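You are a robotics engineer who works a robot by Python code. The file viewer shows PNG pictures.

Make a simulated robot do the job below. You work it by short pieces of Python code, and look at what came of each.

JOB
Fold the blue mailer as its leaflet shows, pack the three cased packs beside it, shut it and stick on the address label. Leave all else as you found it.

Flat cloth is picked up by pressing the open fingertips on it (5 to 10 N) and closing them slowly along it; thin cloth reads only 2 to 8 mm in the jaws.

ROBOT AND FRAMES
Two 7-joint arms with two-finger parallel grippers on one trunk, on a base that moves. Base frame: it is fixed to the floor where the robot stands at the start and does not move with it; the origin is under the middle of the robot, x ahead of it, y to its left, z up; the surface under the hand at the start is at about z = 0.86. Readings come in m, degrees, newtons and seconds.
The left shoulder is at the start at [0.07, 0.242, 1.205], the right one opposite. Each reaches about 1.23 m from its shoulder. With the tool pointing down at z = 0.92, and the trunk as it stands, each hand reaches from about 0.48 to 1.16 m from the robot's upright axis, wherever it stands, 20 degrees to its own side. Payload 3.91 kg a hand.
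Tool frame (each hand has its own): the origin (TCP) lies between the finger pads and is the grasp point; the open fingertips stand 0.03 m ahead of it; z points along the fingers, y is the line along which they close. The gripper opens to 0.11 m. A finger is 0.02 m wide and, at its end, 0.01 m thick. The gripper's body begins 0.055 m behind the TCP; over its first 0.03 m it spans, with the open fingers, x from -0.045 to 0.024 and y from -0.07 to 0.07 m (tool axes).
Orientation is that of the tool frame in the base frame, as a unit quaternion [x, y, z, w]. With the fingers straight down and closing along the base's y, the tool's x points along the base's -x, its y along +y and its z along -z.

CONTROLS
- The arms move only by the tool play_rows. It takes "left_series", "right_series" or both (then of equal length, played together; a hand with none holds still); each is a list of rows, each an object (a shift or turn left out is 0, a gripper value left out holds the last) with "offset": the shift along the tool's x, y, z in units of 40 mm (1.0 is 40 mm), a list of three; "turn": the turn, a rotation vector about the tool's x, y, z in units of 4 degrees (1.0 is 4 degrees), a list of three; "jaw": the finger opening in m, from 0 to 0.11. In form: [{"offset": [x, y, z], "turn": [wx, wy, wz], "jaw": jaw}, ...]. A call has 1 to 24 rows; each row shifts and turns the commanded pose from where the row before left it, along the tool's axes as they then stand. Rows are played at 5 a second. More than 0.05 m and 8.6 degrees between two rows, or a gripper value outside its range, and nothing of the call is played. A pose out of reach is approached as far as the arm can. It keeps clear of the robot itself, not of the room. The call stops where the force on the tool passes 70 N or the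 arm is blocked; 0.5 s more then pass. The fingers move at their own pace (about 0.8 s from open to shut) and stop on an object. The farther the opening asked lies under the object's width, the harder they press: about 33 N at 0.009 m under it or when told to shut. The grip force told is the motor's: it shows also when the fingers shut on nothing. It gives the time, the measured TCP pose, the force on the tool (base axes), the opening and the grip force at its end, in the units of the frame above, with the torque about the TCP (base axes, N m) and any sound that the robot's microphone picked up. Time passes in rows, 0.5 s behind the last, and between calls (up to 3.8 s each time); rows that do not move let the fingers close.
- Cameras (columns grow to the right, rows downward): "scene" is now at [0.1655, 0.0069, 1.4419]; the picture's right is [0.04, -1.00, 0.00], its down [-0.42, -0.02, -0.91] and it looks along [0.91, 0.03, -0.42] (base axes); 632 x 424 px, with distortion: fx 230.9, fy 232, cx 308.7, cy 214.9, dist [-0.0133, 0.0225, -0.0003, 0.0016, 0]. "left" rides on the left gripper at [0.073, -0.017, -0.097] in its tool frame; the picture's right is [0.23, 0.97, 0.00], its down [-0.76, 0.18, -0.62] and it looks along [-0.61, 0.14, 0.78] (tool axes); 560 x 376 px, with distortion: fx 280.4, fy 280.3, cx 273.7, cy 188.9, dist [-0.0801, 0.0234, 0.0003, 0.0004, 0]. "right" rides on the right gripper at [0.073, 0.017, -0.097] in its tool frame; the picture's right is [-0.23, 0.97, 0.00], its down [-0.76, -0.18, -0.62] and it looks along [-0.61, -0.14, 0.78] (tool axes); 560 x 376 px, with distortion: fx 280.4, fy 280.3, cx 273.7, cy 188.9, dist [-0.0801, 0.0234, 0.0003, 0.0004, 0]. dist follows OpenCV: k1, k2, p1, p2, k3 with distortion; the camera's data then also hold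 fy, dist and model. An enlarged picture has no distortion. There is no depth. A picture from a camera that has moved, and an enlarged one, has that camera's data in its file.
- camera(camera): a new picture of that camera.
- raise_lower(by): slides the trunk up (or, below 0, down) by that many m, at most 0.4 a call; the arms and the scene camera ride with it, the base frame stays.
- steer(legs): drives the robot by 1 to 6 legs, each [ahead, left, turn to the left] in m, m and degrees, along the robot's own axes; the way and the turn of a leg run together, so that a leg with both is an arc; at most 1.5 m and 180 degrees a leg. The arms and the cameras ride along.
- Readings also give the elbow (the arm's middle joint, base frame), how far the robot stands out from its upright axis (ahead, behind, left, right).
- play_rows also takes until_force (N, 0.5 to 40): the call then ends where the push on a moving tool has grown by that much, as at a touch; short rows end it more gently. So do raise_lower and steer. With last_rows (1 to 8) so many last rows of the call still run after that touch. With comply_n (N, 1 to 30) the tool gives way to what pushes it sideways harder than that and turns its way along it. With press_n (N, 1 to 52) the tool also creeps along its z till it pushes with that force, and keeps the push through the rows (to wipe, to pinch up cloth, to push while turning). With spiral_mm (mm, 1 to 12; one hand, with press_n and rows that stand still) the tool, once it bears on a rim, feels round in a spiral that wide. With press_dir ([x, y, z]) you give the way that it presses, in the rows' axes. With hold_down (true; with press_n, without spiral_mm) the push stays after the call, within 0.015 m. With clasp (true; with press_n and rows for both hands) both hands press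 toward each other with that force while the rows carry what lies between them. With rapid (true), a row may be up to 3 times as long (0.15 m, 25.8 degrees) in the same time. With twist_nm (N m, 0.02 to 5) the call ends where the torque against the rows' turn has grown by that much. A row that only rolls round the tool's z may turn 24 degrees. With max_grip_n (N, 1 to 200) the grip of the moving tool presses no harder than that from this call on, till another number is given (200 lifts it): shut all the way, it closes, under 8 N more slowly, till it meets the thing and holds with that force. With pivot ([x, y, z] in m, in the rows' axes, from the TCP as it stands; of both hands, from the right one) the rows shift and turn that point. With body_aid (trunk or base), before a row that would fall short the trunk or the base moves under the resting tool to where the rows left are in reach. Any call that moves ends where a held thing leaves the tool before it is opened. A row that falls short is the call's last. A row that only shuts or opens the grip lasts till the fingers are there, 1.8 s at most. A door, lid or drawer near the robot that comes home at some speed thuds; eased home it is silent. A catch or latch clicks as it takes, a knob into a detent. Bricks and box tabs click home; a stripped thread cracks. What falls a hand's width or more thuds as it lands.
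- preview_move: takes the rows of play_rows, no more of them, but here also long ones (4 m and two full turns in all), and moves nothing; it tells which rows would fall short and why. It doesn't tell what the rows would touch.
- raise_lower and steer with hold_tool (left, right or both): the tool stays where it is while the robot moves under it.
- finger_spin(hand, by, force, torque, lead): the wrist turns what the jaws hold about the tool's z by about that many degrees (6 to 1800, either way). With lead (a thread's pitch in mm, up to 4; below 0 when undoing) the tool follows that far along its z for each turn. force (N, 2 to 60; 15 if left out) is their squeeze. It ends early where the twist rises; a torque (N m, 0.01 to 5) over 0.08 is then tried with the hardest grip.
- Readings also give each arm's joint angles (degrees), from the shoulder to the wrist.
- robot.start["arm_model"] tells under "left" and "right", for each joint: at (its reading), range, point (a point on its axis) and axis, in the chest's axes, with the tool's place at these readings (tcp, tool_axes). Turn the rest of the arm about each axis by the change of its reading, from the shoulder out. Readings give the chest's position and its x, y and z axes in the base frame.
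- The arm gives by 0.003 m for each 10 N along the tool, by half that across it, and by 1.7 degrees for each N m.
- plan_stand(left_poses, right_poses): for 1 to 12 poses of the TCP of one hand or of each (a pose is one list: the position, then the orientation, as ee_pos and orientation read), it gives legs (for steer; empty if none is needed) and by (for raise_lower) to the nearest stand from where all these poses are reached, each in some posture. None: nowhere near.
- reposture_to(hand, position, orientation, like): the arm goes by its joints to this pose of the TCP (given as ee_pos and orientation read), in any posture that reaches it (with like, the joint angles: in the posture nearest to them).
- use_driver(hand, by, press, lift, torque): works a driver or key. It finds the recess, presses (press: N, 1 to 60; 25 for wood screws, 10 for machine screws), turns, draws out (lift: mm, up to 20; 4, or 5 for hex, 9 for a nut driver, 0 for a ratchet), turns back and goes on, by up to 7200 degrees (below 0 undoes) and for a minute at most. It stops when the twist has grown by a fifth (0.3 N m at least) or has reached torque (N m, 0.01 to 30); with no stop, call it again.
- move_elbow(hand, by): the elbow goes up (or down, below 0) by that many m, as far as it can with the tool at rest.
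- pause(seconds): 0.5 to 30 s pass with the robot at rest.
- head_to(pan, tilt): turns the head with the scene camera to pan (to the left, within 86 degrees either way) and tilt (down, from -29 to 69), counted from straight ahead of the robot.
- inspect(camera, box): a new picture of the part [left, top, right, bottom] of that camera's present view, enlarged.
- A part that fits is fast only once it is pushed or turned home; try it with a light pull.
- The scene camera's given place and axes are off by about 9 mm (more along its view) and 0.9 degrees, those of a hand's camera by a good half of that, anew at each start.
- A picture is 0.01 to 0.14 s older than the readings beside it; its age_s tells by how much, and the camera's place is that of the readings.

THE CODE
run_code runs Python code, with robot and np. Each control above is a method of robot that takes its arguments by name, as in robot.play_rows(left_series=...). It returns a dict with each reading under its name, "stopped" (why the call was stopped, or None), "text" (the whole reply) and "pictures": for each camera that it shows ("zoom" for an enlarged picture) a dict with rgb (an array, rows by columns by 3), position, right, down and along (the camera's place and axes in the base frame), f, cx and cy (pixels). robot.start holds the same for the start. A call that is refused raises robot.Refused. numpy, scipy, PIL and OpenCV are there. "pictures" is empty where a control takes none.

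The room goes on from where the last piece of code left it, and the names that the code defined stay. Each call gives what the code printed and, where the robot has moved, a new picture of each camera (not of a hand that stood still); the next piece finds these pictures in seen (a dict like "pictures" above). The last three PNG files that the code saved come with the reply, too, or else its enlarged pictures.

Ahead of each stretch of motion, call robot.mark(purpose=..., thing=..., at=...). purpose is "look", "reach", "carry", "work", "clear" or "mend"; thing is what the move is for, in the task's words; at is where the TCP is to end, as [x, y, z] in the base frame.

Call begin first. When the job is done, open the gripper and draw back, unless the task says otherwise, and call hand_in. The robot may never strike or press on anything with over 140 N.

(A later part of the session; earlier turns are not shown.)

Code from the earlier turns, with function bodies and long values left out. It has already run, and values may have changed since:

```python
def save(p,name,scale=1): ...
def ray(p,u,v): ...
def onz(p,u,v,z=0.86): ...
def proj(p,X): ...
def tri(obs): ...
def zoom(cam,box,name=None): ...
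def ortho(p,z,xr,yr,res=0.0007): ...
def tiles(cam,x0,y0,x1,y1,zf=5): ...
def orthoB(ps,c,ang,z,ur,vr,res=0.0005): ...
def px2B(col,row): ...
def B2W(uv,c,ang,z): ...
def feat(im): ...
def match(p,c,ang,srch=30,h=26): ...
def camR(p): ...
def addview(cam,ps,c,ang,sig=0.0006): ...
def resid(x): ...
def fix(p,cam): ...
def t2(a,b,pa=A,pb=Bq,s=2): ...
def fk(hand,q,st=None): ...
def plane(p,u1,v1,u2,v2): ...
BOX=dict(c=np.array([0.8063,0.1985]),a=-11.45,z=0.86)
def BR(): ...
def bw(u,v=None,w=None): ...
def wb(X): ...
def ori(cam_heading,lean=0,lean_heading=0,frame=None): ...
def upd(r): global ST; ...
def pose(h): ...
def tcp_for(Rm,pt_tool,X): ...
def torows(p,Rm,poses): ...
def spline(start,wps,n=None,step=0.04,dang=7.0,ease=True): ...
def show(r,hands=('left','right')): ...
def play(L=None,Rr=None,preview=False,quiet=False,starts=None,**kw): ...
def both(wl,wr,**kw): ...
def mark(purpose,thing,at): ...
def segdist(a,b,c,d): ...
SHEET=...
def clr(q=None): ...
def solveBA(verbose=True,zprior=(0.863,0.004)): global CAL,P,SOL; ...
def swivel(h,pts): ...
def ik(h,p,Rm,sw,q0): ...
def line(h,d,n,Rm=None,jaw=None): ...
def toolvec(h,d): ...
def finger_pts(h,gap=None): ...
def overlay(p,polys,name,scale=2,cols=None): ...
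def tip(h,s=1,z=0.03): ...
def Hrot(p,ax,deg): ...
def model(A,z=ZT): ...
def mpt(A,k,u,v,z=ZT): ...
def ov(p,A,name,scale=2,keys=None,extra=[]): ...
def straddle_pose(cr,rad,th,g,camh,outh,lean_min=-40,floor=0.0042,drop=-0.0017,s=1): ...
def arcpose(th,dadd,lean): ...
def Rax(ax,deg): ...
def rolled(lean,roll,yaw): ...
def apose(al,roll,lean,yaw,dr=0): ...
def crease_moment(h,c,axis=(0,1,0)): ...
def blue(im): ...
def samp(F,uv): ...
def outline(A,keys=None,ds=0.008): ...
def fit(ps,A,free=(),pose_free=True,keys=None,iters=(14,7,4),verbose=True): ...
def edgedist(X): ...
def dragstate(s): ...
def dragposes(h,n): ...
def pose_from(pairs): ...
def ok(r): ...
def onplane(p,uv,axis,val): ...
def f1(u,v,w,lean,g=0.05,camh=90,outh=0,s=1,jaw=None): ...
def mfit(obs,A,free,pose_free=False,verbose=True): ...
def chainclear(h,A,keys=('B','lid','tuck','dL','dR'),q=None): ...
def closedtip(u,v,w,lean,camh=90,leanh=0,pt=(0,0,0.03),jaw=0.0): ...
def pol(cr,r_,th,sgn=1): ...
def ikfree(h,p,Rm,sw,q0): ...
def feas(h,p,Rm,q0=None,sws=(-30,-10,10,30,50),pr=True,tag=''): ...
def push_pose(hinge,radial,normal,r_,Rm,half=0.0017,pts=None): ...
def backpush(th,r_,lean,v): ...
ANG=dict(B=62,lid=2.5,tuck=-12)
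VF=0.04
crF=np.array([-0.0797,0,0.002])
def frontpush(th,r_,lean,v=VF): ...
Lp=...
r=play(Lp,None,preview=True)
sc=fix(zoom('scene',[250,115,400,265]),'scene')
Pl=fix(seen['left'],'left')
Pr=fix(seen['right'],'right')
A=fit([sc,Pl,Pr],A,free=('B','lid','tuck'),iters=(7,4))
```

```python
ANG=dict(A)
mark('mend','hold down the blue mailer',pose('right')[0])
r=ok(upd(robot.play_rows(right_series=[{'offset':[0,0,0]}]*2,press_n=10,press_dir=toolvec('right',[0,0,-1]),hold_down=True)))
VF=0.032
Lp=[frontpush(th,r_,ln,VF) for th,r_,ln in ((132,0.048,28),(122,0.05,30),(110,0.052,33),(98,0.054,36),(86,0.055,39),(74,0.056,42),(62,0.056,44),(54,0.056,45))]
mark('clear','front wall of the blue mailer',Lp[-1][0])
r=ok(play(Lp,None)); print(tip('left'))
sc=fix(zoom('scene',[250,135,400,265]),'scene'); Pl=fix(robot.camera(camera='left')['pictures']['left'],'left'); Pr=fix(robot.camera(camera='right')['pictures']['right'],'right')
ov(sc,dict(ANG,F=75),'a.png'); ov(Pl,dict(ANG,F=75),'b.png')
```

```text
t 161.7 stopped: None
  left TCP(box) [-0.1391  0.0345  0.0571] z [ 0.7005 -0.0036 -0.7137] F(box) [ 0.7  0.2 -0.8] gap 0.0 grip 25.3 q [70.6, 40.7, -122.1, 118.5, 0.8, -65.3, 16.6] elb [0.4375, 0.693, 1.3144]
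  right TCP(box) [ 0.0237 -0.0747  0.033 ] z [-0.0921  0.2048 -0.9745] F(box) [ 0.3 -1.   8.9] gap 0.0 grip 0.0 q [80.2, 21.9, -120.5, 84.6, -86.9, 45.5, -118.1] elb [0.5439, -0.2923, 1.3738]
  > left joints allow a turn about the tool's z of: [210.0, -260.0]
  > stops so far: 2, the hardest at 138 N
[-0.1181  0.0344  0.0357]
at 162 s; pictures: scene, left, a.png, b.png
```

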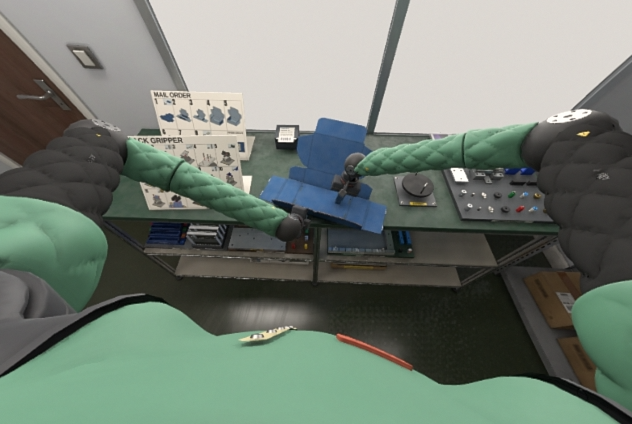

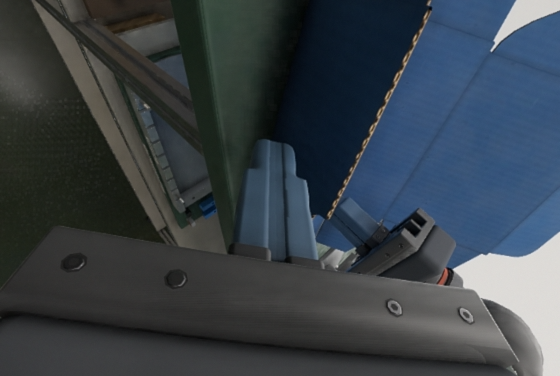

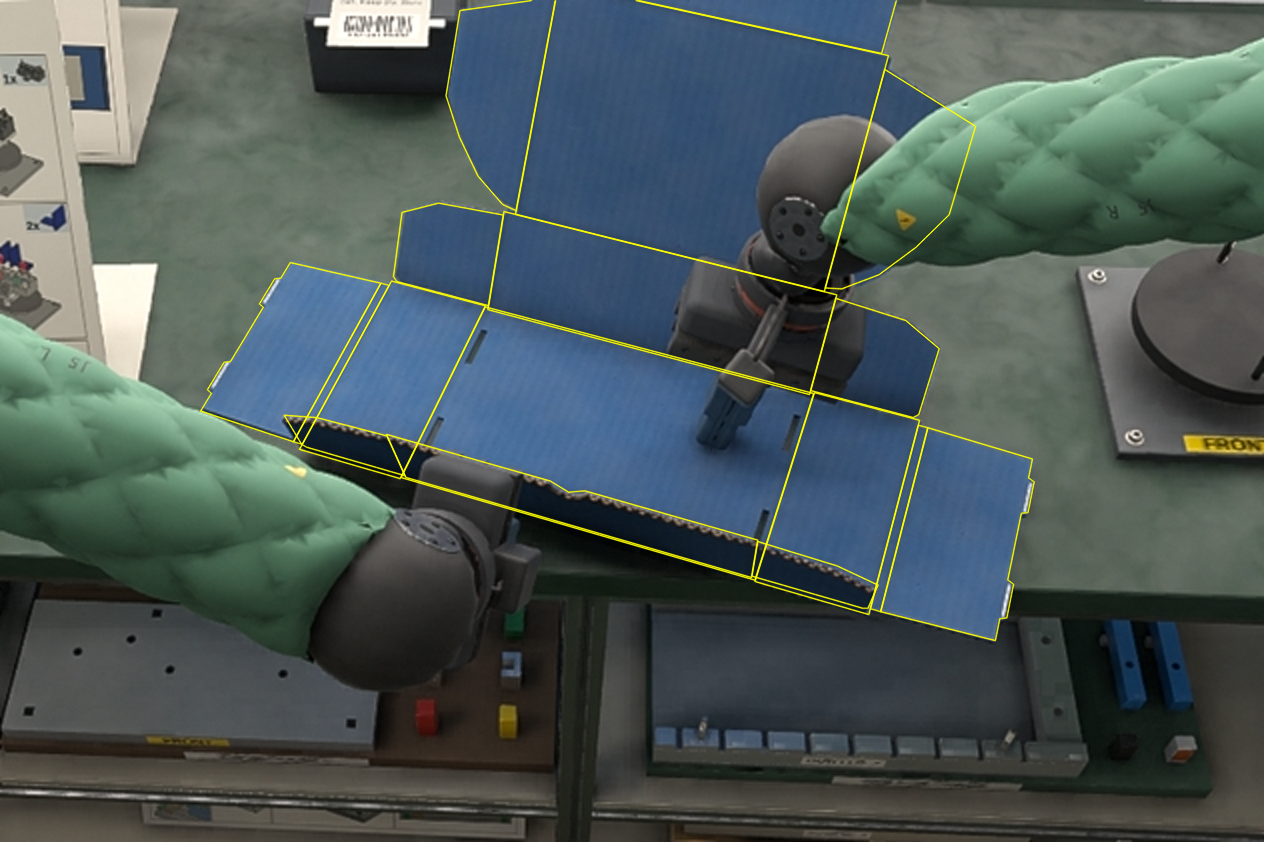

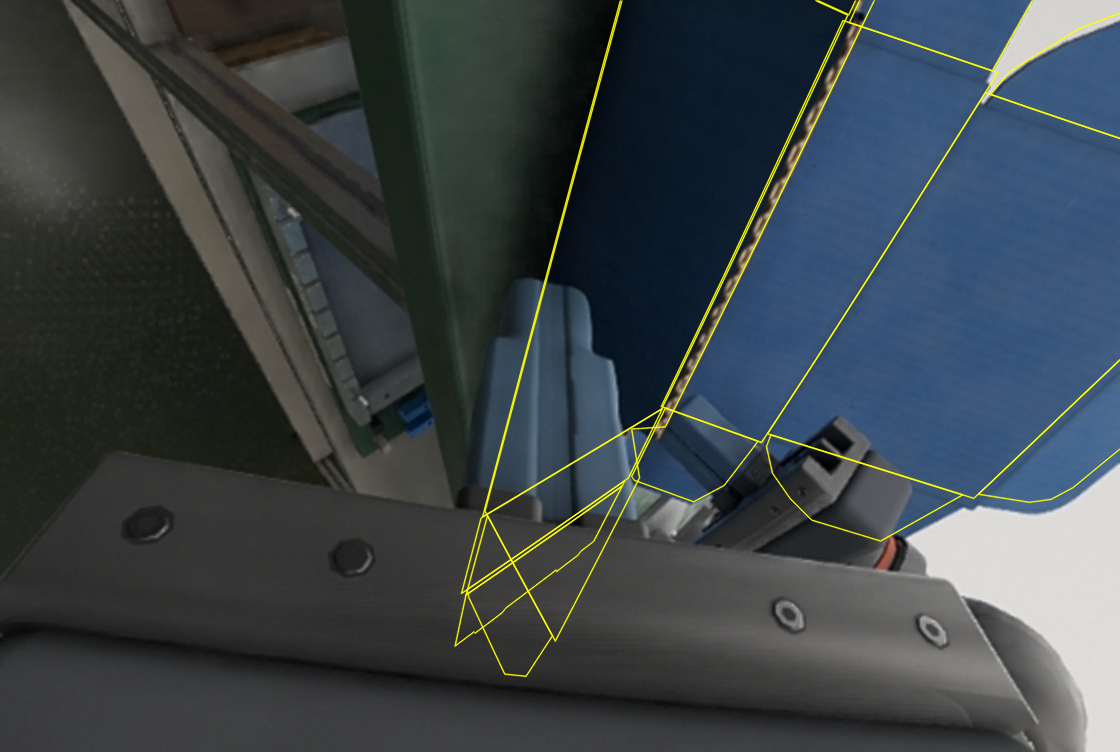

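```python
ANG=fit([sc,Pl,Pr],dict(ANG,F=76),free=('B','lid','tuck'),iters=(7,4)); ANG['F']=76
def handpts(h):
    s=-1 if h=='left' else 1; P=[]
    for x in (-0.02,0.02):
        for y in np.linspace(-0.06,0.06,7):
            for z in (-0.056,-0.08,-0.105): P.append((x,y,z))
    for y in (-0.02,0.02):
        for z in (-0.06,-0.105): P.append((-0.05,y,z))
    for a in np.linspace(0,2*np.pi,10)[:-1]:
        P.append((0.04*np.cos(a),0.04*np.sin(a),-0.125))
        for e in (-0.6,0,0.6): P.append((0.058*np.cos(a)*np.cos(e),0.058*np.sin(a)*np.cos(e),-0.19+0.058*np.sin(e)))
    for d in np.r_[np.eye(3),-np.eye(3)]: P.append(tuple(np.array([0.082,s*0.017,-0.107])+0.024*d))
    return np.array(P)
HP={h:handpts(h) for h in ('left','right')}
def seg(a,b,n=12): return np.linspace(np.array(a,float),np.array(b,float),n)
OBST={'pins':np.r_[seg((0.911,-0.208,0.9),(0.911,-0.208,0.975)),seg((0.795,-0.23,0.9),(0.795,-0.23,0.975)),[(0.853+0.072*np.cos(a),-0.219+0.072*np.sin(a),0.92) for a in np.linspace(0,6.28,24)]],
 'sheet':np.concatenate([seg(a,b,30) for a,b in SHEET]),
 'disp':np.concatenate([seg((1.027+0.02*t,0.472-0.115*t,0.935),(1.15+0.02*t,0.489-0.115*t,0.935)) for t in np.linspace(0,1,6)])}
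def boxpts(A,keys=None):
    m,T=model(A); out=[]
    for k,pl in m.items():
        if keys and k not in keys: continue
        c=pl[:-1].mean(0)
        for f in (1,0.7,0.4): out+= [c+(seg(pl[i],pl[i+1],max(2,int(np.linalg.norm(pl[i+1]-pl[i])/0.012)))-c)*f for i in range(len(pl)-1)]
    return bw(np.concatenate(out))
from scipy.spatial import cKDTree
def check(h,ps,A=None,other=None,keys=None,tag=''):
    X=[p[0]+HP[h]@p[1].T for p in ps]; out={}
    T=dict(OBST)
    if A is not None: T['box']=boxpts(A,keys)
    if other is not None: oh='left' if h=='right' else 'right'; T['other']=other[0]+HP[oh]@other[1].T
    for k,O in T.items():
        t=cKDTree(O); d=[t.query(x)[0].min() for x in X]; out[k]=(round(min(d),3),int(np.argmin(d)))
    out['table']=round(min(min([q[2] for q in x if edgedist(q)>-0.005] or [9]) for x in X)-0.86,3)
    print(tag,h,{k:v for k,v in out.items() if k=='table' or v[0]<0.12})
def earpose(name,wall,e,Rm,s_=0.024,l_=0.052):
    k=name[1]; sv=1 if name[2]=='L' else -1; su=-1 if k=='F' else 1
    T=model({k:wall,name:e})[1][name]; hinge=(T@np.array([su*(0.0797+s_),sv*0.118,0.002,1]))[:3]
    return push_pose(hinge,T[:3,:3]@np.array([0,sv,0.]),T[:3,:3]@np.array([0,0,-1.]),l_,Rm)
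EF=[earpose('eFR',w,e,ori(180,ln,hd)) for w,e,ln,hd in ((76,-16,34,215),(78,0,34,215),(82,20,34,219),(84,42,34,226),(83,64,34,234),(80,86,34,242),(77,106,34,248),(75,120,34,252),(75,125,34,253))]
EB=[earpose('eBR',w,e,ori(180,ln,hd)) for w,e,ln,hd in ((60,-18,38,322),(63,0,38,320),(70,20,37,313),(73,42,36,303),(72,64,35,292),(68,86,34,282),(62,106,34,275),(58,120,34,271),(58,125,34,270))]
RLh=ori(90,32,90); HL=(tcp_for(RLh,[0,0,0.03],bw(0.0,0.035,0.008)),RLh,None)
check('left',[HL],ANG); check('right',EF,dict(ANG,eFR=125),HL); check('right',EB,dict(ANG,eFR=75,eBR=125),HL)
for nm,E in (('F',EF),('B',EB)):
    for i in (0,4,8): feas('right',E[i][0],E[i][1],tag=nm+str(i)); print('    tip',wb(E[i][0]+E[i][1]@[0,0,0.03]))
feas('left',HL[0],HL[1]);
```

```text
fit n [209, 91, 9] med mm 0.62 {'c': array([0.7212, 0.1876]), 'a': np.float64(-9.624425580681779), 'z': 0.86} {'B': 59.1, 'lid': -0.3, 'tuck': -14.8}
 left {'box': (np.float64(0.036), 0), 'table': np.float64(0.06)}
 right {'box': (np.float64(0.049), 8), 'table': np.float64(0.081)}
 right {'pins': (np.float64(0.041), 1), 'box': (np.float64(0.005), 0), 'table': np.float64(0.045)}
F0 right margin 0 sw -10 [  47.   44.  -91.  116. -164.   60.  -80.] 
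    tip [-0.1096 -0.1572  0.0193]
F4 right margin 19 sw -10 [  47.   44.  -84.  109. -145.   47.  -94.] 
    tip [-0.0457 -0.1481  0.0304]
F8 right margin 38 sw -10 [  52.   40.  -85.  103. -126.   44. -103.] 
    tip [-0.0351 -0.0961  0.0388]
B0 right margin 24 sw -30 [  50.   20.  -59.   54.  -92.   91. -147.] 
    tip [ 0.1151 -0.1563  0.0093]
B4 right margin 34 sw -10 [  54.   36.  -79.   82.  -83.   59. -138.] 
    tip [ 0.0539 -0.1476  0.0356]
B8 right margin 47 sw -10 [  55.   36.  -82.   89.  -99.   47. -125.] 
    tip [ 0.0501 -0.0947  0.0488]
 left margin 58 sw -10 [ 52.  38. -79.  84.  91. -57. -65.] [np.float64(0.361), np.float64(0.142), np.float64(0.188)]
at 162 s; pictures: none, as the robot has not moved
```

```python
def ct(u,v,w,ln,hd,cam=180,jaw=None): return closedtip(u,v,w,ln,cam,hd,jaw=jaw)
FING=np.array([(x,y*(0.01 if z>0 else 0.015),z) for x in (-0.01,0.01) for y in (-1,1) for z in np.linspace(0.028,-0.05,12)])
def fcheck(ps,A,keys=None):
    t=cKDTree(boxpts(A,keys)); return [round(t.query(p[0]+FING@p[1].T)[0].min(),3) for p in ps], round(min((p[0]+FING@p[1].T)[:,2].min() for p in ps)-0.86,3)
inB=[ct(0.022,-0.085,0.03,14,280),ct(0.03,-0.18,0.04,20,270),ct(0.07,-0.213,0.032,22,275),ct(0.122,-0.205,0.026,27,292),ct(0.126,-0.178,0.022,33,298)]
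EB=[earpose('eBR',w,e,ori(180,ln,hd),s_,l_) for w,e,ln,hd,s_,l_ in ((68,2,35,298,0.026,0.058),(74,20,35,296,0.022,0.056),(75,42,35,292,0.022,0.054),(73,64,34,286,0.022,0.052),(68,86,33,279,0.022,0.052),(62,106,32,273,0.024,0.052),(58,120,32,270,0.024,0.052),(58,125,32,270,0.024,0.052))]
a=spline(pose('right'),inB,step=0.03)
check('right',a,ANG,HL,tag='in'); print(fcheck(a,ANG))
for p,(w,e) in zip(EB,((68,2),(74,20),(75,42),(73,64),(68,86),(62,106),(58,120),(58,125))): check('right',[p],dict(ANG,B=w,eBR=e),HL,tag=str(e))
print([wb(p[0]+p[1]@[0,0,0.03]).round(3).tolist() for p in EB])
inL=[ct(-0.135,0.036,0.085,36,170,90),ct(-0.085,0.04,0.115,24,130,90),ct(-0.01,0.04,0.07,28,95,90),ct(0.0,0.035,0.014,32,90,90)]
b=spline(pose('left'),inL,step=0.035); check('left',b,ANG,pose('right')); print(fcheck(b,ANG))
play(b,None,preview=True);
```

```text
in right {'pins': (np.float64(0.029), 8), 'box': (np.float64(0.014), 8), 'other': (np.float64(0.076), 0), 'table': np.float64(0.06)}
([np.float64(0.014), np.float64(0.031), np.float64(0.032), np.float64(0.034), np.float64(0.035), np.float64(0.034), np.float64(0.024), np.float64(0.011), np.float64(0.013), np.float64(0.015), np.float64(0.019)], np.float64(0.016))
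2 right {'pins': (np.float64(0.038), 0), 'box': (np.float64(0.022), 0), 'table': np.float64(0.057)}
20 right {'pins': (np.float64(0.054), 0), 'box': (np.float64(0.015), 0), 'table': np.float64(0.06)}
42 right {'pins': (np.float64(0.073), 0), 'box': (np.float64(0.011), 0), 'table': np.float64(0.064)}
64 right {'pins': (np.float64(0.095), 0), 'box': (np.float64(0.019), 0), 'table': np.float64(0.069)}
86 right {'pins': (np.float64(0.116), 0), 'box': (np.float64(0.016), 0), 'table': np.float64(0.075)}
106 right {'box': (np.float64(0.043), 0), 'table': np.float64(0.09)}
120 right {'box': (np.float64(0.045), 0), 'table': np.float64(0.091)}
125 right {'box': (np.float64(0.042), 0), 'table': np.float64(0.09)}
[[0.1, -0.181, 0.022], [0.079, -0.177, 0.025], [0.062, -0.165, 0.03], [0.053, -0.148, 0.033], [0.051, -0.129, 0.037], [0.041, -0.112, 0.05], [0.048, -0.099, 0.05], [0.05, -0.095, 0.049]]
 left {'box': (np.float64(0.036), 10), 'other': (np.float64(0.07), 10), 'table': np.float64(0.066)}
([np.float64(0.026), np.float64(0.036), np.float64(0.04), np.float64(0.041), np.float64(0.039), np.float64(0.039), np.float64(0.048), np.float64(0.069), np.float64(0.049), np.float64(0.022), np.float64(0.008)], np.float64(0.01))
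preview 11 every row is in reach
at 162 s; pictures: scene
```

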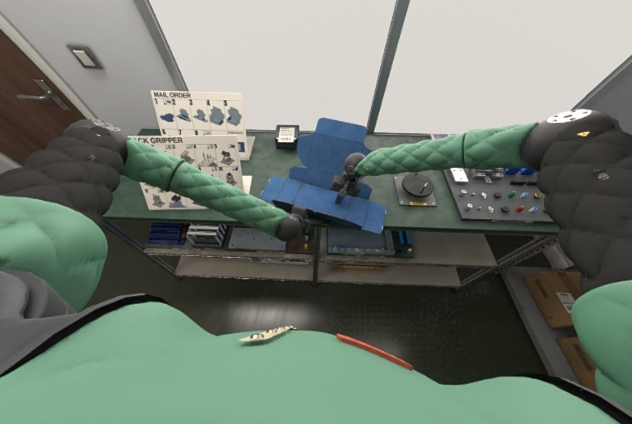

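```python
import inspect as _i
r=robot.camera(camera='scene'); save(r['pictures']['scene']['rgb'],'s.png') if False else None
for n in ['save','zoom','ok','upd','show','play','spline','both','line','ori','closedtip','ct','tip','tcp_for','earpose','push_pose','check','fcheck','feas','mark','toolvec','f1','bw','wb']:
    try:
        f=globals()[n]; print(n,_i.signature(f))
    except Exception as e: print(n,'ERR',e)
print(BOX,ANG)
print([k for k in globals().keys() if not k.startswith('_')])
```

```text
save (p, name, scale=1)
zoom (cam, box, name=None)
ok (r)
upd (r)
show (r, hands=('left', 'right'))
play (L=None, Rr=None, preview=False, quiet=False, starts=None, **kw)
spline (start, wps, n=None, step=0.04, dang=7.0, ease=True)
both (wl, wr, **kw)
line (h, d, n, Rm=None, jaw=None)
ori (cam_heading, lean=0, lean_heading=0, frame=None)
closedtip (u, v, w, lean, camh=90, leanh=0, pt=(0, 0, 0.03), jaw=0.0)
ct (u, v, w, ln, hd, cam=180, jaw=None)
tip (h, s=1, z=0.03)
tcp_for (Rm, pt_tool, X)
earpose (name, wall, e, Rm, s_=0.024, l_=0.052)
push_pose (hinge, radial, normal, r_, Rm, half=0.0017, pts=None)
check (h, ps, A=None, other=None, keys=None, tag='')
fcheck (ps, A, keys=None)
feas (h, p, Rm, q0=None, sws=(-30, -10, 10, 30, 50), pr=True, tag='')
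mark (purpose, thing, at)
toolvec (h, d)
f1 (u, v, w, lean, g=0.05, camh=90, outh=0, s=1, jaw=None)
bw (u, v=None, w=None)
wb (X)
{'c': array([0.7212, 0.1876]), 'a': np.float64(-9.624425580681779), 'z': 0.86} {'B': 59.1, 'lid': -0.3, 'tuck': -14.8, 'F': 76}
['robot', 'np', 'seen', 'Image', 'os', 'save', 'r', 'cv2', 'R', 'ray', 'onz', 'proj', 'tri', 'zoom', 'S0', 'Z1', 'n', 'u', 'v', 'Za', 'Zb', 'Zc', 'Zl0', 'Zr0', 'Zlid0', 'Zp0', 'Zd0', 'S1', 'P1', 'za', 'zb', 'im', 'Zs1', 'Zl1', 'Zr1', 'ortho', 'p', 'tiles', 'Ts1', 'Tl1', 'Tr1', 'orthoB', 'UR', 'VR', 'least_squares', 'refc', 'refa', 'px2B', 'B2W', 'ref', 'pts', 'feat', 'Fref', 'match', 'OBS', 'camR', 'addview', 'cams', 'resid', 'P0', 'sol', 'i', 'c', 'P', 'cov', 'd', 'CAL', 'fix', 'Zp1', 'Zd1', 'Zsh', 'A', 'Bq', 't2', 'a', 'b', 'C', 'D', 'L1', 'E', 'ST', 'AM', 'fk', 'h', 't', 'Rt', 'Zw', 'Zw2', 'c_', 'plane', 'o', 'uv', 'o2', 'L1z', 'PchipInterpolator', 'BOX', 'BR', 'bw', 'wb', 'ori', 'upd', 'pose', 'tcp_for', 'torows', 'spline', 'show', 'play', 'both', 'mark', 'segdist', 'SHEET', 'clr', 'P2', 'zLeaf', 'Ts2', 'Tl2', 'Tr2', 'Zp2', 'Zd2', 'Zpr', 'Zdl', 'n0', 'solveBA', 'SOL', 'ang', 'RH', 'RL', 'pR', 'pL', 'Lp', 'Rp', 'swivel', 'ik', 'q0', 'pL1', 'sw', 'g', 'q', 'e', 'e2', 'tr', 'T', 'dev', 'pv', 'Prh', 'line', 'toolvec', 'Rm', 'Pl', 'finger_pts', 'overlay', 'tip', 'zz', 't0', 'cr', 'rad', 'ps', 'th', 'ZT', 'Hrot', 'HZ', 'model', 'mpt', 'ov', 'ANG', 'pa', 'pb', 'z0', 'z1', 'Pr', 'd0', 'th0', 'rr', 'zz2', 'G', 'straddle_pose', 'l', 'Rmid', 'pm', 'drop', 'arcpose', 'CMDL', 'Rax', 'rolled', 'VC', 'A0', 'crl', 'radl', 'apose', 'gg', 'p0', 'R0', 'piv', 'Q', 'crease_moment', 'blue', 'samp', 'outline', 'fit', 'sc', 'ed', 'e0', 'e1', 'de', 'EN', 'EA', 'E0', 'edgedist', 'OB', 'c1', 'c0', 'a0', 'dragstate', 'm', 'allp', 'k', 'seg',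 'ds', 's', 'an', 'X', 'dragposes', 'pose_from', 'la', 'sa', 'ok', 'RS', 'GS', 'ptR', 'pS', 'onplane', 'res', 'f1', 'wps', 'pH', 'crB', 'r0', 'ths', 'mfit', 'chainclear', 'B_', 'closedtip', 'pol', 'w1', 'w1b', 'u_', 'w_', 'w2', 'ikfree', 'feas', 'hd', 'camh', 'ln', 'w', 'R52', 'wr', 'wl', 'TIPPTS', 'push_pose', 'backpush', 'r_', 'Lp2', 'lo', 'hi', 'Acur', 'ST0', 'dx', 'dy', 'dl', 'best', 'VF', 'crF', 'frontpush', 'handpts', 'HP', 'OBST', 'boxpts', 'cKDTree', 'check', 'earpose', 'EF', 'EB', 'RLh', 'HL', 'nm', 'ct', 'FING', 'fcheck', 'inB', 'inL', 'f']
at 162 s; pictures: none, as the robot has not moved
```

```python
r=robot.camera(camera='scene'); save(r['pictures']['scene'],'s.png',2)
Z=zoom('scene',[250,115,400,265],'z.png')
def desc(ps,tag=''):
    for i,p in enumerate(ps):
        if p is None: continue
        P,Rm=p[0],p[1]
        Rm=Rm if isinstance(Rm,np.ndarray) else Rm.as_matrix()
        t=wb(P+Rm@np.array([0,0,0.03]))
        B=BR() if callable(BR) else BR
        B=B if isinstance(B,np.ndarray) else B.as_matrix()
        print(tag,i,'tip',np.round(t,3),'z',np.round(B.T@Rm[:,2],2),'x',np.round(B.T@Rm[:,0],2),'jaw',p[2] if len(p)>2 else None)
desc(inL,'inL');desc(inB,'inB');desc(EB,'EB');desc(EF,'EF')
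print(pose('left')); print(pose('right'))
import dis
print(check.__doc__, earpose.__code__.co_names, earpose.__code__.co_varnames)
```

```text
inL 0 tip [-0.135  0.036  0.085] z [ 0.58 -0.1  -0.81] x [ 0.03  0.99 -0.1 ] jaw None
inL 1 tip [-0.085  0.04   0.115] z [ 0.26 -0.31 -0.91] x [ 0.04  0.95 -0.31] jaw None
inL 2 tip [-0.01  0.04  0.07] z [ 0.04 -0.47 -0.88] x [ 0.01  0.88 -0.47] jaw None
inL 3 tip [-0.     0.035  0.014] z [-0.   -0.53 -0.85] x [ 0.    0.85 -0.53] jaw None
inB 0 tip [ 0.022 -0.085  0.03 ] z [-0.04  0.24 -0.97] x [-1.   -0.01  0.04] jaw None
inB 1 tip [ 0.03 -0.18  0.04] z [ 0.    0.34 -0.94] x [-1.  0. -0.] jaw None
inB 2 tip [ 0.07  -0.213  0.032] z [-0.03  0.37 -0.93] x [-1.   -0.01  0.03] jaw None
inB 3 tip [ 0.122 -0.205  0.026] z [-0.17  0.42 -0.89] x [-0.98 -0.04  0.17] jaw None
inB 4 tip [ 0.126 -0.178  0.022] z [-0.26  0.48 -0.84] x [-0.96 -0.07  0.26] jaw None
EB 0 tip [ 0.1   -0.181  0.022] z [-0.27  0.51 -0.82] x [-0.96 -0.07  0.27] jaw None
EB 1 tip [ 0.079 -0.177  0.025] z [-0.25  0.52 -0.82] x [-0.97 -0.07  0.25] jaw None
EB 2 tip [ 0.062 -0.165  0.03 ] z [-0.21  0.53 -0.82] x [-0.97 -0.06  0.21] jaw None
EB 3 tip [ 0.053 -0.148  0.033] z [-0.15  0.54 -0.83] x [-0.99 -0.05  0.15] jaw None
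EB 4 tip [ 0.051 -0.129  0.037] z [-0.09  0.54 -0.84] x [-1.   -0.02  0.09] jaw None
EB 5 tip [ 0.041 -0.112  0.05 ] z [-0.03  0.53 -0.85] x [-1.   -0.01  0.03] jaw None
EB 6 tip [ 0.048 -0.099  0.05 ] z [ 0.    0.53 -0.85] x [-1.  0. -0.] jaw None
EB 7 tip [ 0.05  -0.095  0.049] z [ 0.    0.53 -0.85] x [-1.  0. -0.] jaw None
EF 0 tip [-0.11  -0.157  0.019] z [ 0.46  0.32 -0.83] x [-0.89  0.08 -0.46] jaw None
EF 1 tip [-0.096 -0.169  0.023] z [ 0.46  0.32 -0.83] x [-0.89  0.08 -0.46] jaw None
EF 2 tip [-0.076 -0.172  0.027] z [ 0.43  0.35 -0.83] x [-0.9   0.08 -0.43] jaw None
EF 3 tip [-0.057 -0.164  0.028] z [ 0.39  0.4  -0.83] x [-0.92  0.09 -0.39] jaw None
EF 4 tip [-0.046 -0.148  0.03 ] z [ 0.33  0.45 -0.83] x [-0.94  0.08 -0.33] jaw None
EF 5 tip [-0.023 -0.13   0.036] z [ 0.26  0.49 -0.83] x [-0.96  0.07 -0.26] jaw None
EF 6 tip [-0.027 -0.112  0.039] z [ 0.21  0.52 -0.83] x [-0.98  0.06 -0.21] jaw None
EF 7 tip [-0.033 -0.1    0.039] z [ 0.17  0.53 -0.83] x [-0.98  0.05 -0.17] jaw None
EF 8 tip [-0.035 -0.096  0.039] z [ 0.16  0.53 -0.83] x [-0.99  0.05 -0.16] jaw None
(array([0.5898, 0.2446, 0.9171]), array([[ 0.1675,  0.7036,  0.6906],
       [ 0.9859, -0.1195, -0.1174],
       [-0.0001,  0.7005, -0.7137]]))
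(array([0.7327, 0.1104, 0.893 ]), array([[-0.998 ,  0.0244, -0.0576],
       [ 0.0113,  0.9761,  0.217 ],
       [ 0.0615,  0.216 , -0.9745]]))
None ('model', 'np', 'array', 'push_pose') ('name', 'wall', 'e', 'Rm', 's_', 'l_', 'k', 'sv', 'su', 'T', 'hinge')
at 162 s; pictures: s.png, z.png
```

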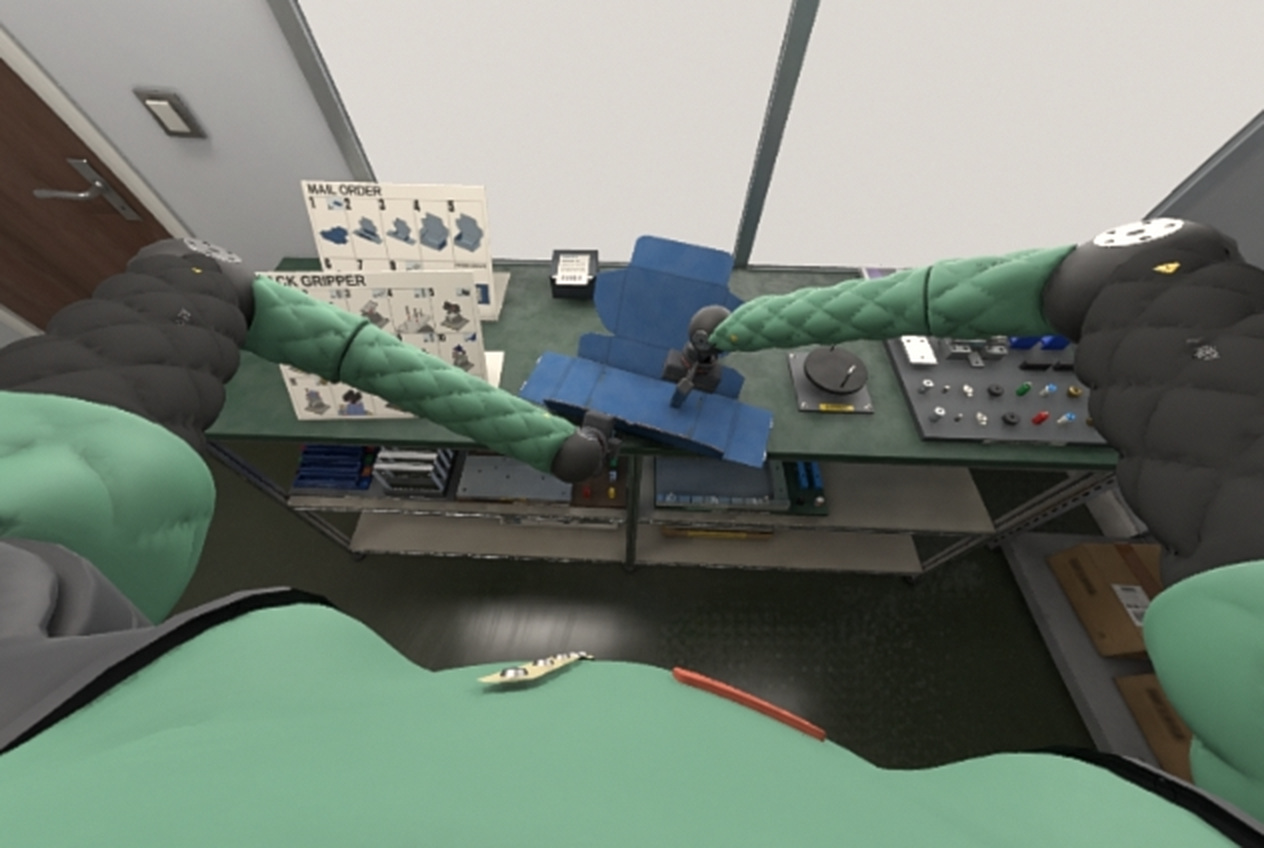

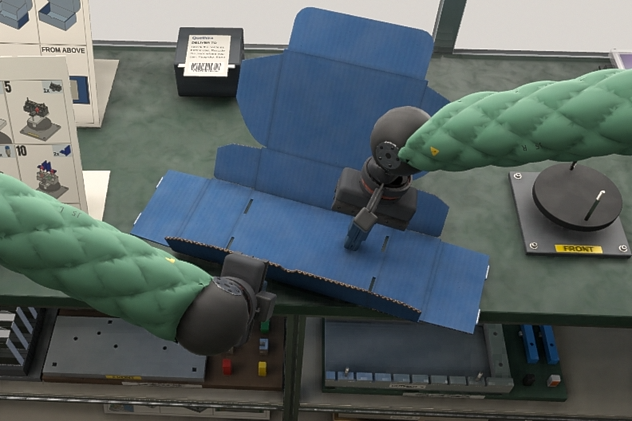

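```python
b=spline(pose('left'),inL,step=0.035)
mark('reach','mailer base (hold it down)',b[-1][0])
r=ok(play(L=b))
r=play(L=line('left',np.array([0,0,-0.02]),4),until_force=5)
print(wb(tip('left',0)))
```

```text
t 164.4 stopped: None
  left TCP(box) [0.0005 0.0498 0.0383] z [ 0.0034 -0.533  -0.8461] F(box) [-0.3  0.1 -0.7] gap 0.0 grip 25.2 q [74.3, 36.9, -112.8, 86.6, 112.7, -38.5, -68.2] elb [0.4688, 0.6589, 1.339]
  right TCP(box) [ 0.0241 -0.074   0.0331] z [-0.097   0.2037 -0.9742] F(box) [ 0.5 -0.9  8.7] gap 0.0 grip 0.1 q [80.4, 22.0, -120.5, 85.0, -87.0, 45.5, -117.8] elb [0.5426, -0.2952, 1.3757]
  > left joints allow a turn about the tool's z of: [100.0, -270.0]
  > stops so far: 2, the hardest at 138 N
t 165.4 stopped: stopped in row 3 (left hand): the force on the tool changed by as much as was asked; the commanded pose now lies on the row's line, as far along as the tool got
  left TCP(box) [0.0008 0.0498 0.0337] z [ 0.0034 -0.533  -0.8461] F(box) [-1.   0.4  1.1] gap 0.0 grip 25.3 q [73.8, 36.8, -112.4, 86.2, 112.4, -38.6, -68.3] elb [0.4701, 0.6585, 1.3365]
  right TCP(box) [ 0.0242 -0.074   0.0331] z [-0.097   0.2037 -0.9742] F(box) [-0.4 -1.9 10. ] gap 0.0 grip 0.1 q [80.4, 22.0, -120.5, 85.0, -86.9, 45.6, -117.9] elb [0.5468, -0.2942, 1.3726]
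  > left joints allow a turn about the tool's z of: [100.0, -270.0]
  > stops so far: 2, the hardest at 138 N
  > stopped in row 3 (left hand): the force on the tool changed by as much as was asked; the commanded pose now lies on the row's line, as far along as the tool got
[-0.6844 -0.2721 -0.8517]
at 165 s; pictures: scene, left
```

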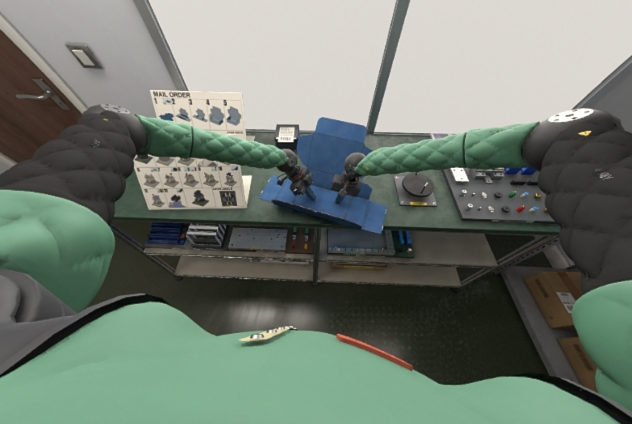

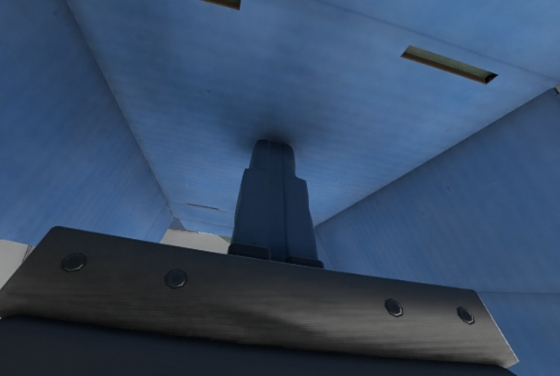

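```python
mark('work','mailer base (hold it down)',pose('left')[0])
r=robot.play_rows(left_series=[{'offset':[0,0,0]}]*3,press_n=10,press_dir=toolvec('left',[0,0,-1]),hold_down=True); upd(r); show(r); ok(r)
a=spline(pose('right'),inB,step=0.035)
mark('reach','back right ear',a[-1][0])
r=ok(play(Rr=a))
Z=zoom('scene',[250,115,400,265],'z.png')
```

```text
t 166.3 stopped: None
  left TCP(box) [0.0009 0.0497 0.0335] z [ 0.0032 -0.5356 -0.8445] F(box) [-1.7  0.7 11.1] gap 0.0 grip 25.9 q [73.4, 36.7, -112.0, 85.8, 112.6, -38.8, -68.8] elb [0.4711, 0.6585, 1.3364]
  right TCP(box) [ 0.0241 -0.074   0.033 ] z [-0.0928  0.2024 -0.9749] F(box) [ 0.6 -2.3 11.7] gap 0.0 grip 0.0 q [80.3, 22.0, -120.4, 84.7, -86.9, 45.5, -118.0] elb [0.5468, -0.2942, 1.3726]
  > left joints allow a turn about the tool's z of: [100.0, -270.0]
  > stops so far: 2, the hardest at 138 N
t 169.0 stopped: None
  left TCP(box) [0.0017 0.0496 0.0339] z [ 0.0038 -0.5317 -0.8469] F(box) [0.4 1.6 9.6] gap 0.0 grip 25.8 q [73.6, 36.9, -112.1, 86.2, 112.1, -38.6, -68.3] elb [0.4698, 0.6619, 1.3355]
  right TCP(box) [ 0.1323 -0.1915  0.0425] z [-0.2574  0.4897 -0.833 ] F(box) [-0.9 -2.  -0.8] gap 0.0 grip 0.0 q [71.1, 32.6, -104.7, 69.4, -58.5, 53.6, -150.9] elb [0.4855, -0.3805, 1.314]
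  > right joints allow a turn about the tool's z of: [350.0, -20.0]
  > stops so far: 2, the hardest at 138 N
at 169 s; pictures: scene, right, z.png
```

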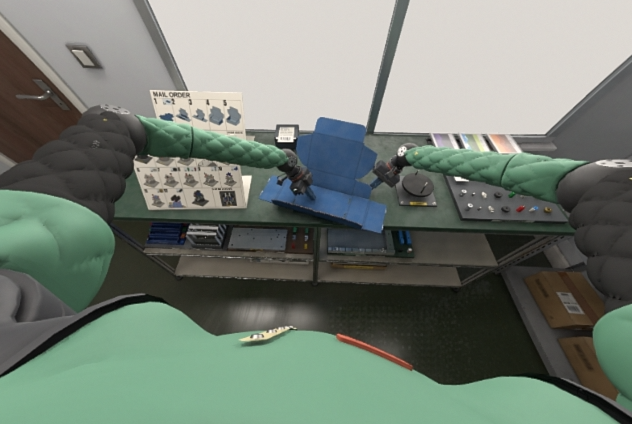

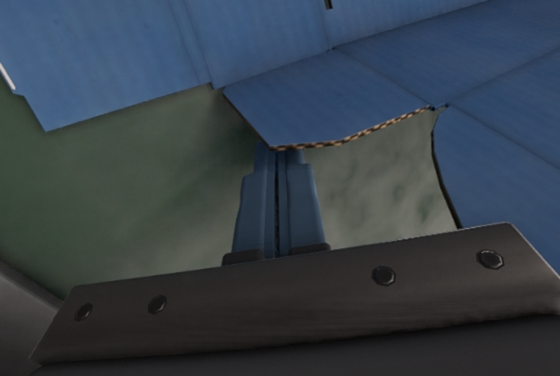

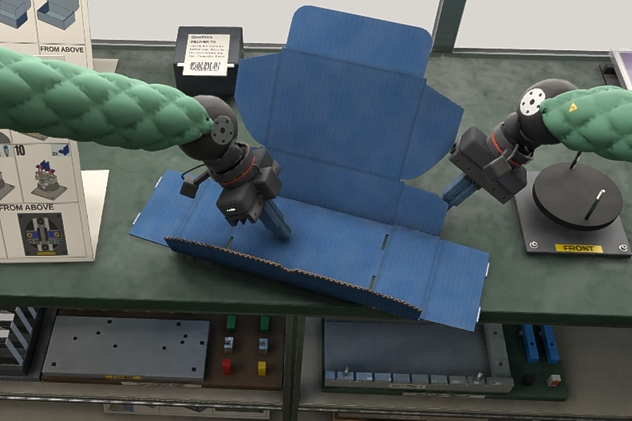

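```python
a=spline(pose('right'),EB,step=0.012)
print(len(a))
mark('work','back right ear (fold in)',a[-1][0])
r=play(Rr=a,until_force=9)
Z=zoom('scene',[250,115,400,265],'z.png')
```

```text
14
t 173.3 stopped: stopped in row 9 (right hand): the force on the tool changed by as much as was asked; the commanded pose now lies on the row's line, as far along as the tool got
  left TCP(box) [0.0018 0.0523 0.033 ] z [ 0.0073 -0.5315 -0.847 ] F(box) [-0.2  3.3  6.8] gap 0.0 grip 25.7 q [73.7, 36.9, -112.0, 86.2, 111.9, -38.8, -68.0] elb [0.4707, 0.6621, 1.3328]
  right TCP(box) [ 0.0595 -0.1704  0.0573] z [-0.1615  0.5423 -0.8245] F(box) [ 0.6 -1.  -0.6] gap 0.0 grip 0.1 q [73.0, 37.7, -108.2, 85.6, -66.7, 40.0, -140.5] elb [0.4697, -0.4236, 1.3327]
  > right joints allow a turn about the tool's z of: [350.0, -30.0]
  > stops so far: 2, the hardest at 138 N
  > stopped in row 9 (right hand): the force on the tool changed by as much as was asked; the commanded pose now lies on the row's line, as far along as the tool got
at 173 s; pictures: scene, right, z.png
```

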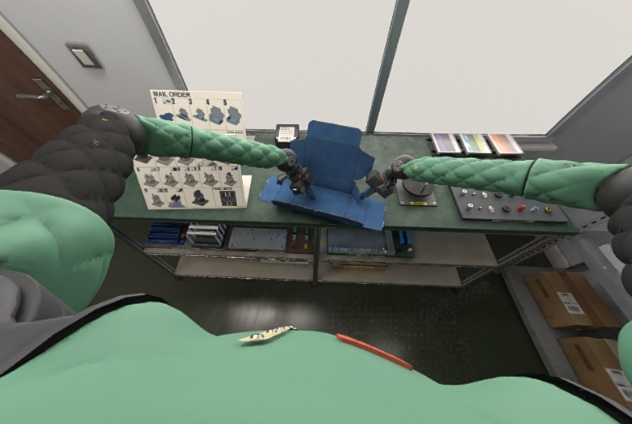

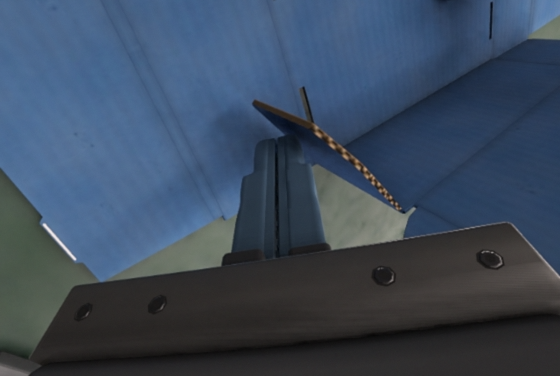

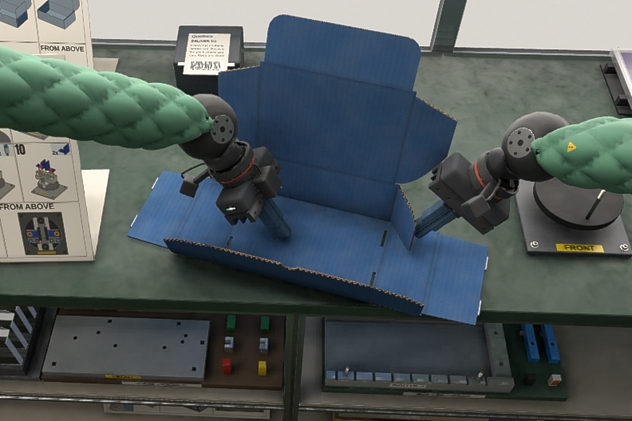

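```python
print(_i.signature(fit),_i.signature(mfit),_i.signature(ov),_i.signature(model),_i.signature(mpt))
print(list(model(ANG).keys()))
Zf=fix(Z,'scene') if 'fixed' not in Z else Z
print(Z.keys())
A=dict(ANG);A.update(B=80,eBR=65)
ov(Zf,A,'o1.png')
pr=fix(seen['right'],'right'); ov(pr,A,'o2.png')
pl=robot.camera(camera='left')['pictures']['left']; pl=fix(pl,'left'); ov(pl,A,'o3.png')
```

```text
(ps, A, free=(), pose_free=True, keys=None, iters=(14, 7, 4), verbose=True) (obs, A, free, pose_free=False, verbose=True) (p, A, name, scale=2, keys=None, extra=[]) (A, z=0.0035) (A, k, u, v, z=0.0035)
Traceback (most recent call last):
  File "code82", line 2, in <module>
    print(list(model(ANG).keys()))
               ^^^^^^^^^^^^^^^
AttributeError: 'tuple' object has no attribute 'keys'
at 173 s; pictures: none, as the robot has not moved
```

```python
M=model(ANG); print([type(m) for m in M]); print(list(M[0].keys()), list(M[1].keys()) if hasattr(M[1],'keys') else '')
print(Z.keys())
Zf=fix(Z,'scene')
A=dict(ANG);A.update(B=80,eBR=65)
ov(Zf,A,'o1.png')
pr=fix(seen['right'],'right'); ov(pr,A,'o2.png')
pl=robot.camera(camera='left')['pictures']['left']; pl=fix(pl,'left'); ov(pl,A,'o3.png')
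```

```text
[<class 'dict'>, <class 'dict'>]
['base', 'F', 'B', 'lid', 'tuck', 'eFL', 'eBL', 'dL', 'SL', 'tL', 'IL', 'eFR', 'eBR', 'dR', 'SR', 'tR', 'IR'] ['base', 'F', 'B', 'lid', 'tuck', 'eFL', 'eBL', 'dL', 'SL', 'tL', 'IL', 'eFR', 'eBR', 'dR', 'SR', 'tR', 'IR']
dict_keys(['position', 'right', 'down', 'along', 'f', 'cx', 'cy', 'age_s', 'rgb'])
at 173 s; pictures: o1.png, o2.png, o3.png
```

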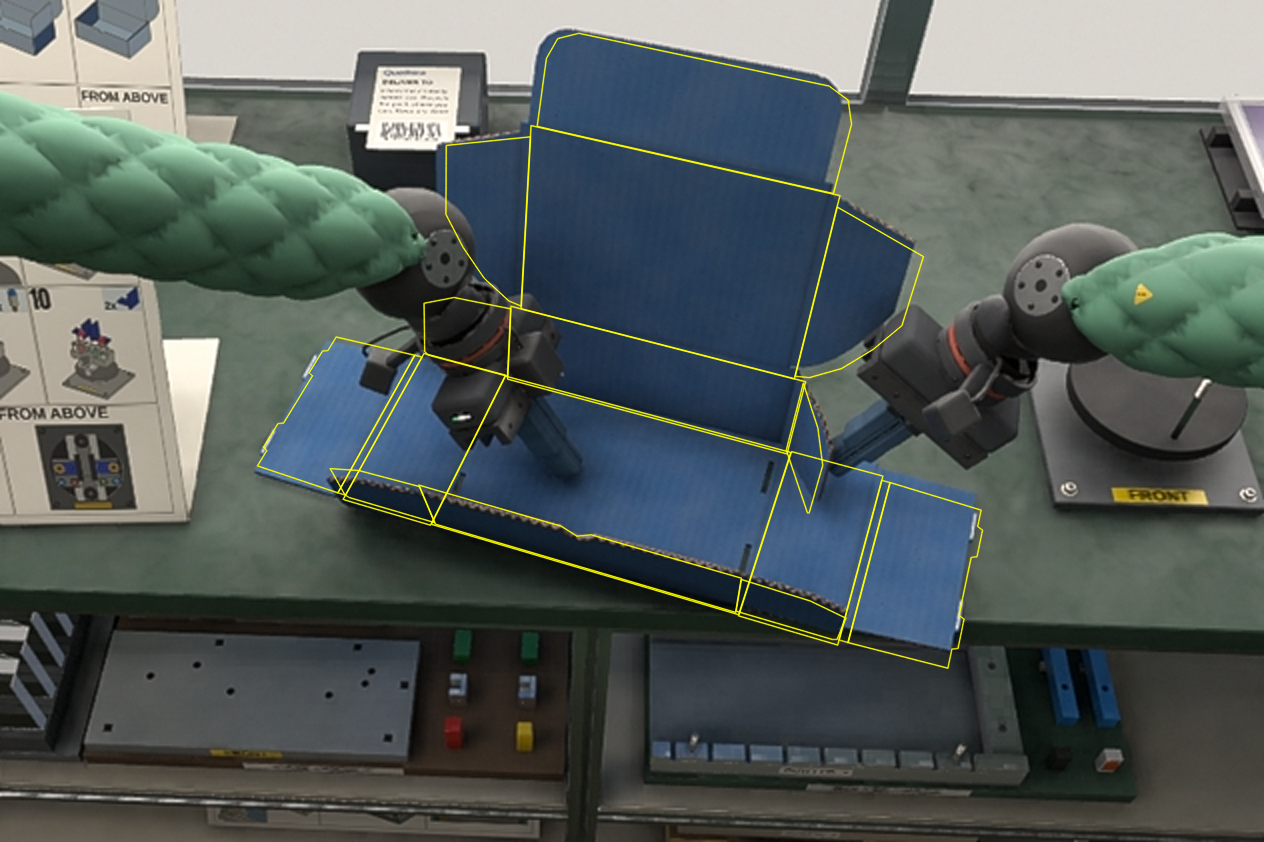

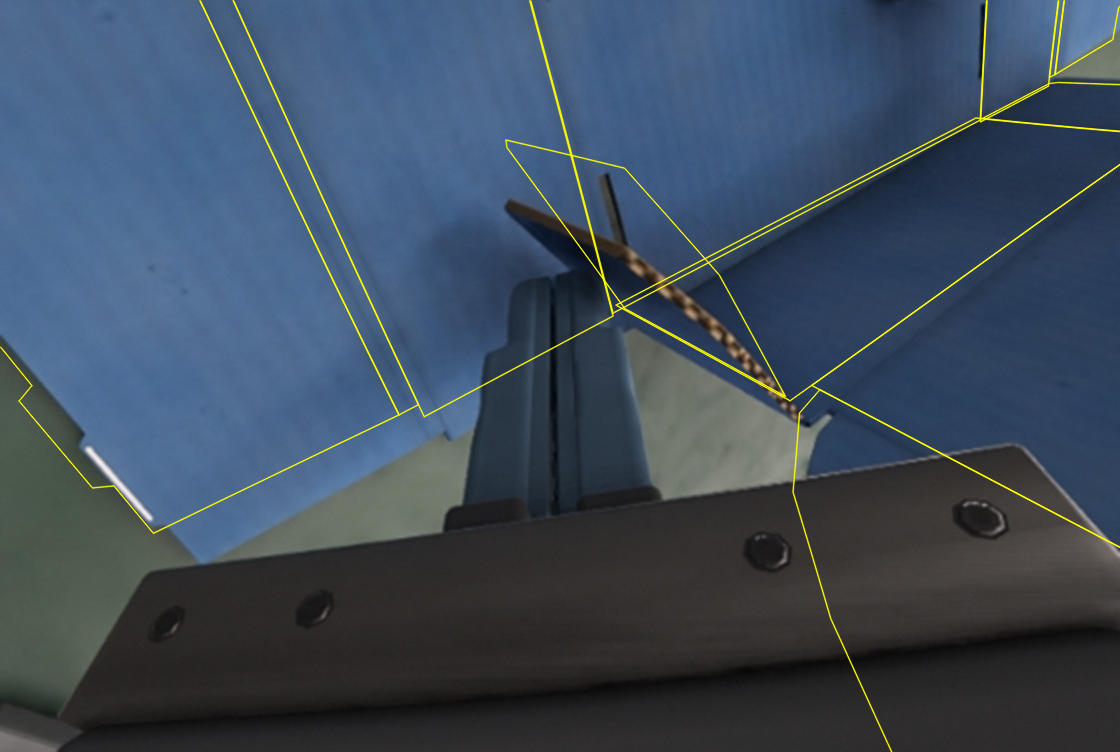

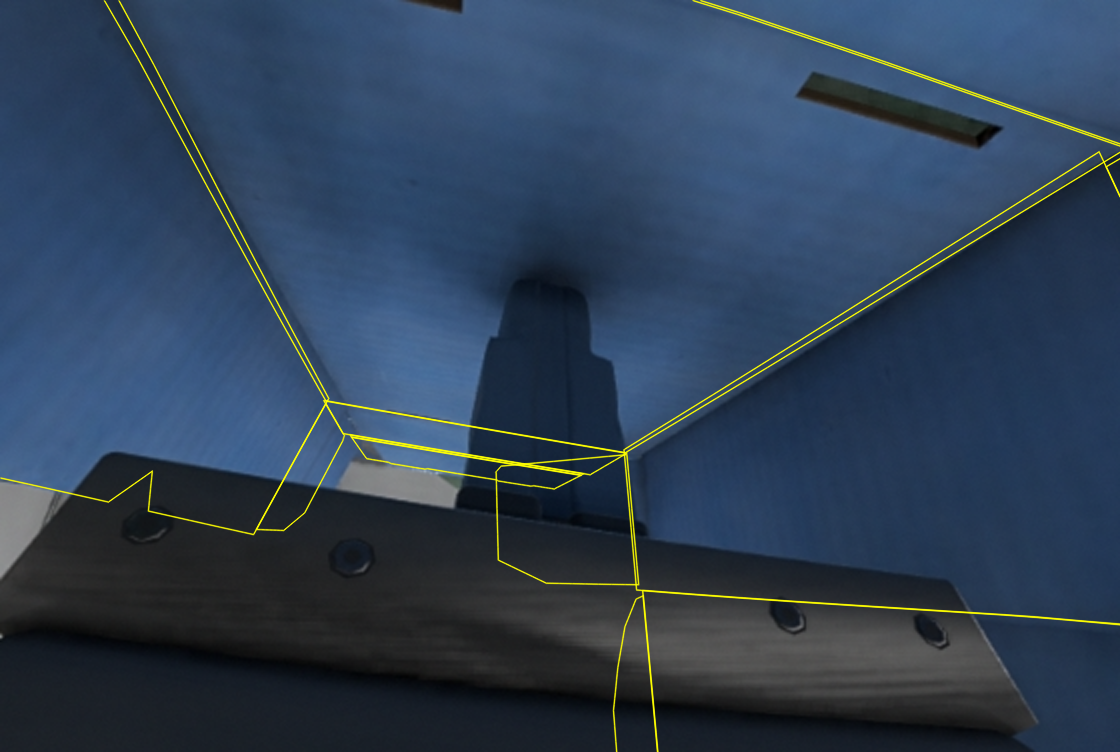

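```python
A=dict(ANG);A.update(B=81,eBR=55)
res=fit([Zf,pr],A,free=('B','F','eBR','tuck'),keys=['F','lid','tuck','dR','dL','SR','IR','IL','SL','eFR','eFL'])
print(res,BOX)
A2=res if isinstance(res,dict) else A
ov(Zf,A2,'o1.png'); ov(pr,A2,'o2.png')
Z3=zoom('scene',[335,140,385,200],'z3.png')
```

```text
fit n [207, 32] med mm 0.84 {'c': array([0.7248, 0.1901]), 'a': np.float64(-7.350881139868384), 'z': 0.86} {'B': 79.8, 'F': 76.1, 'eBR': 55.0, 'tuck': -15.9}
{'B': 79.8, 'lid': -0.3, 'tuck': -15.9, 'F': 76.1, 'eBR': 55.0} {'c': array([0.7248, 0.1901]), 'a': np.float64(-7.350881139868384), 'z': 0.86}
at 173 s; pictures: o1.png, o2.png, z3.png
```

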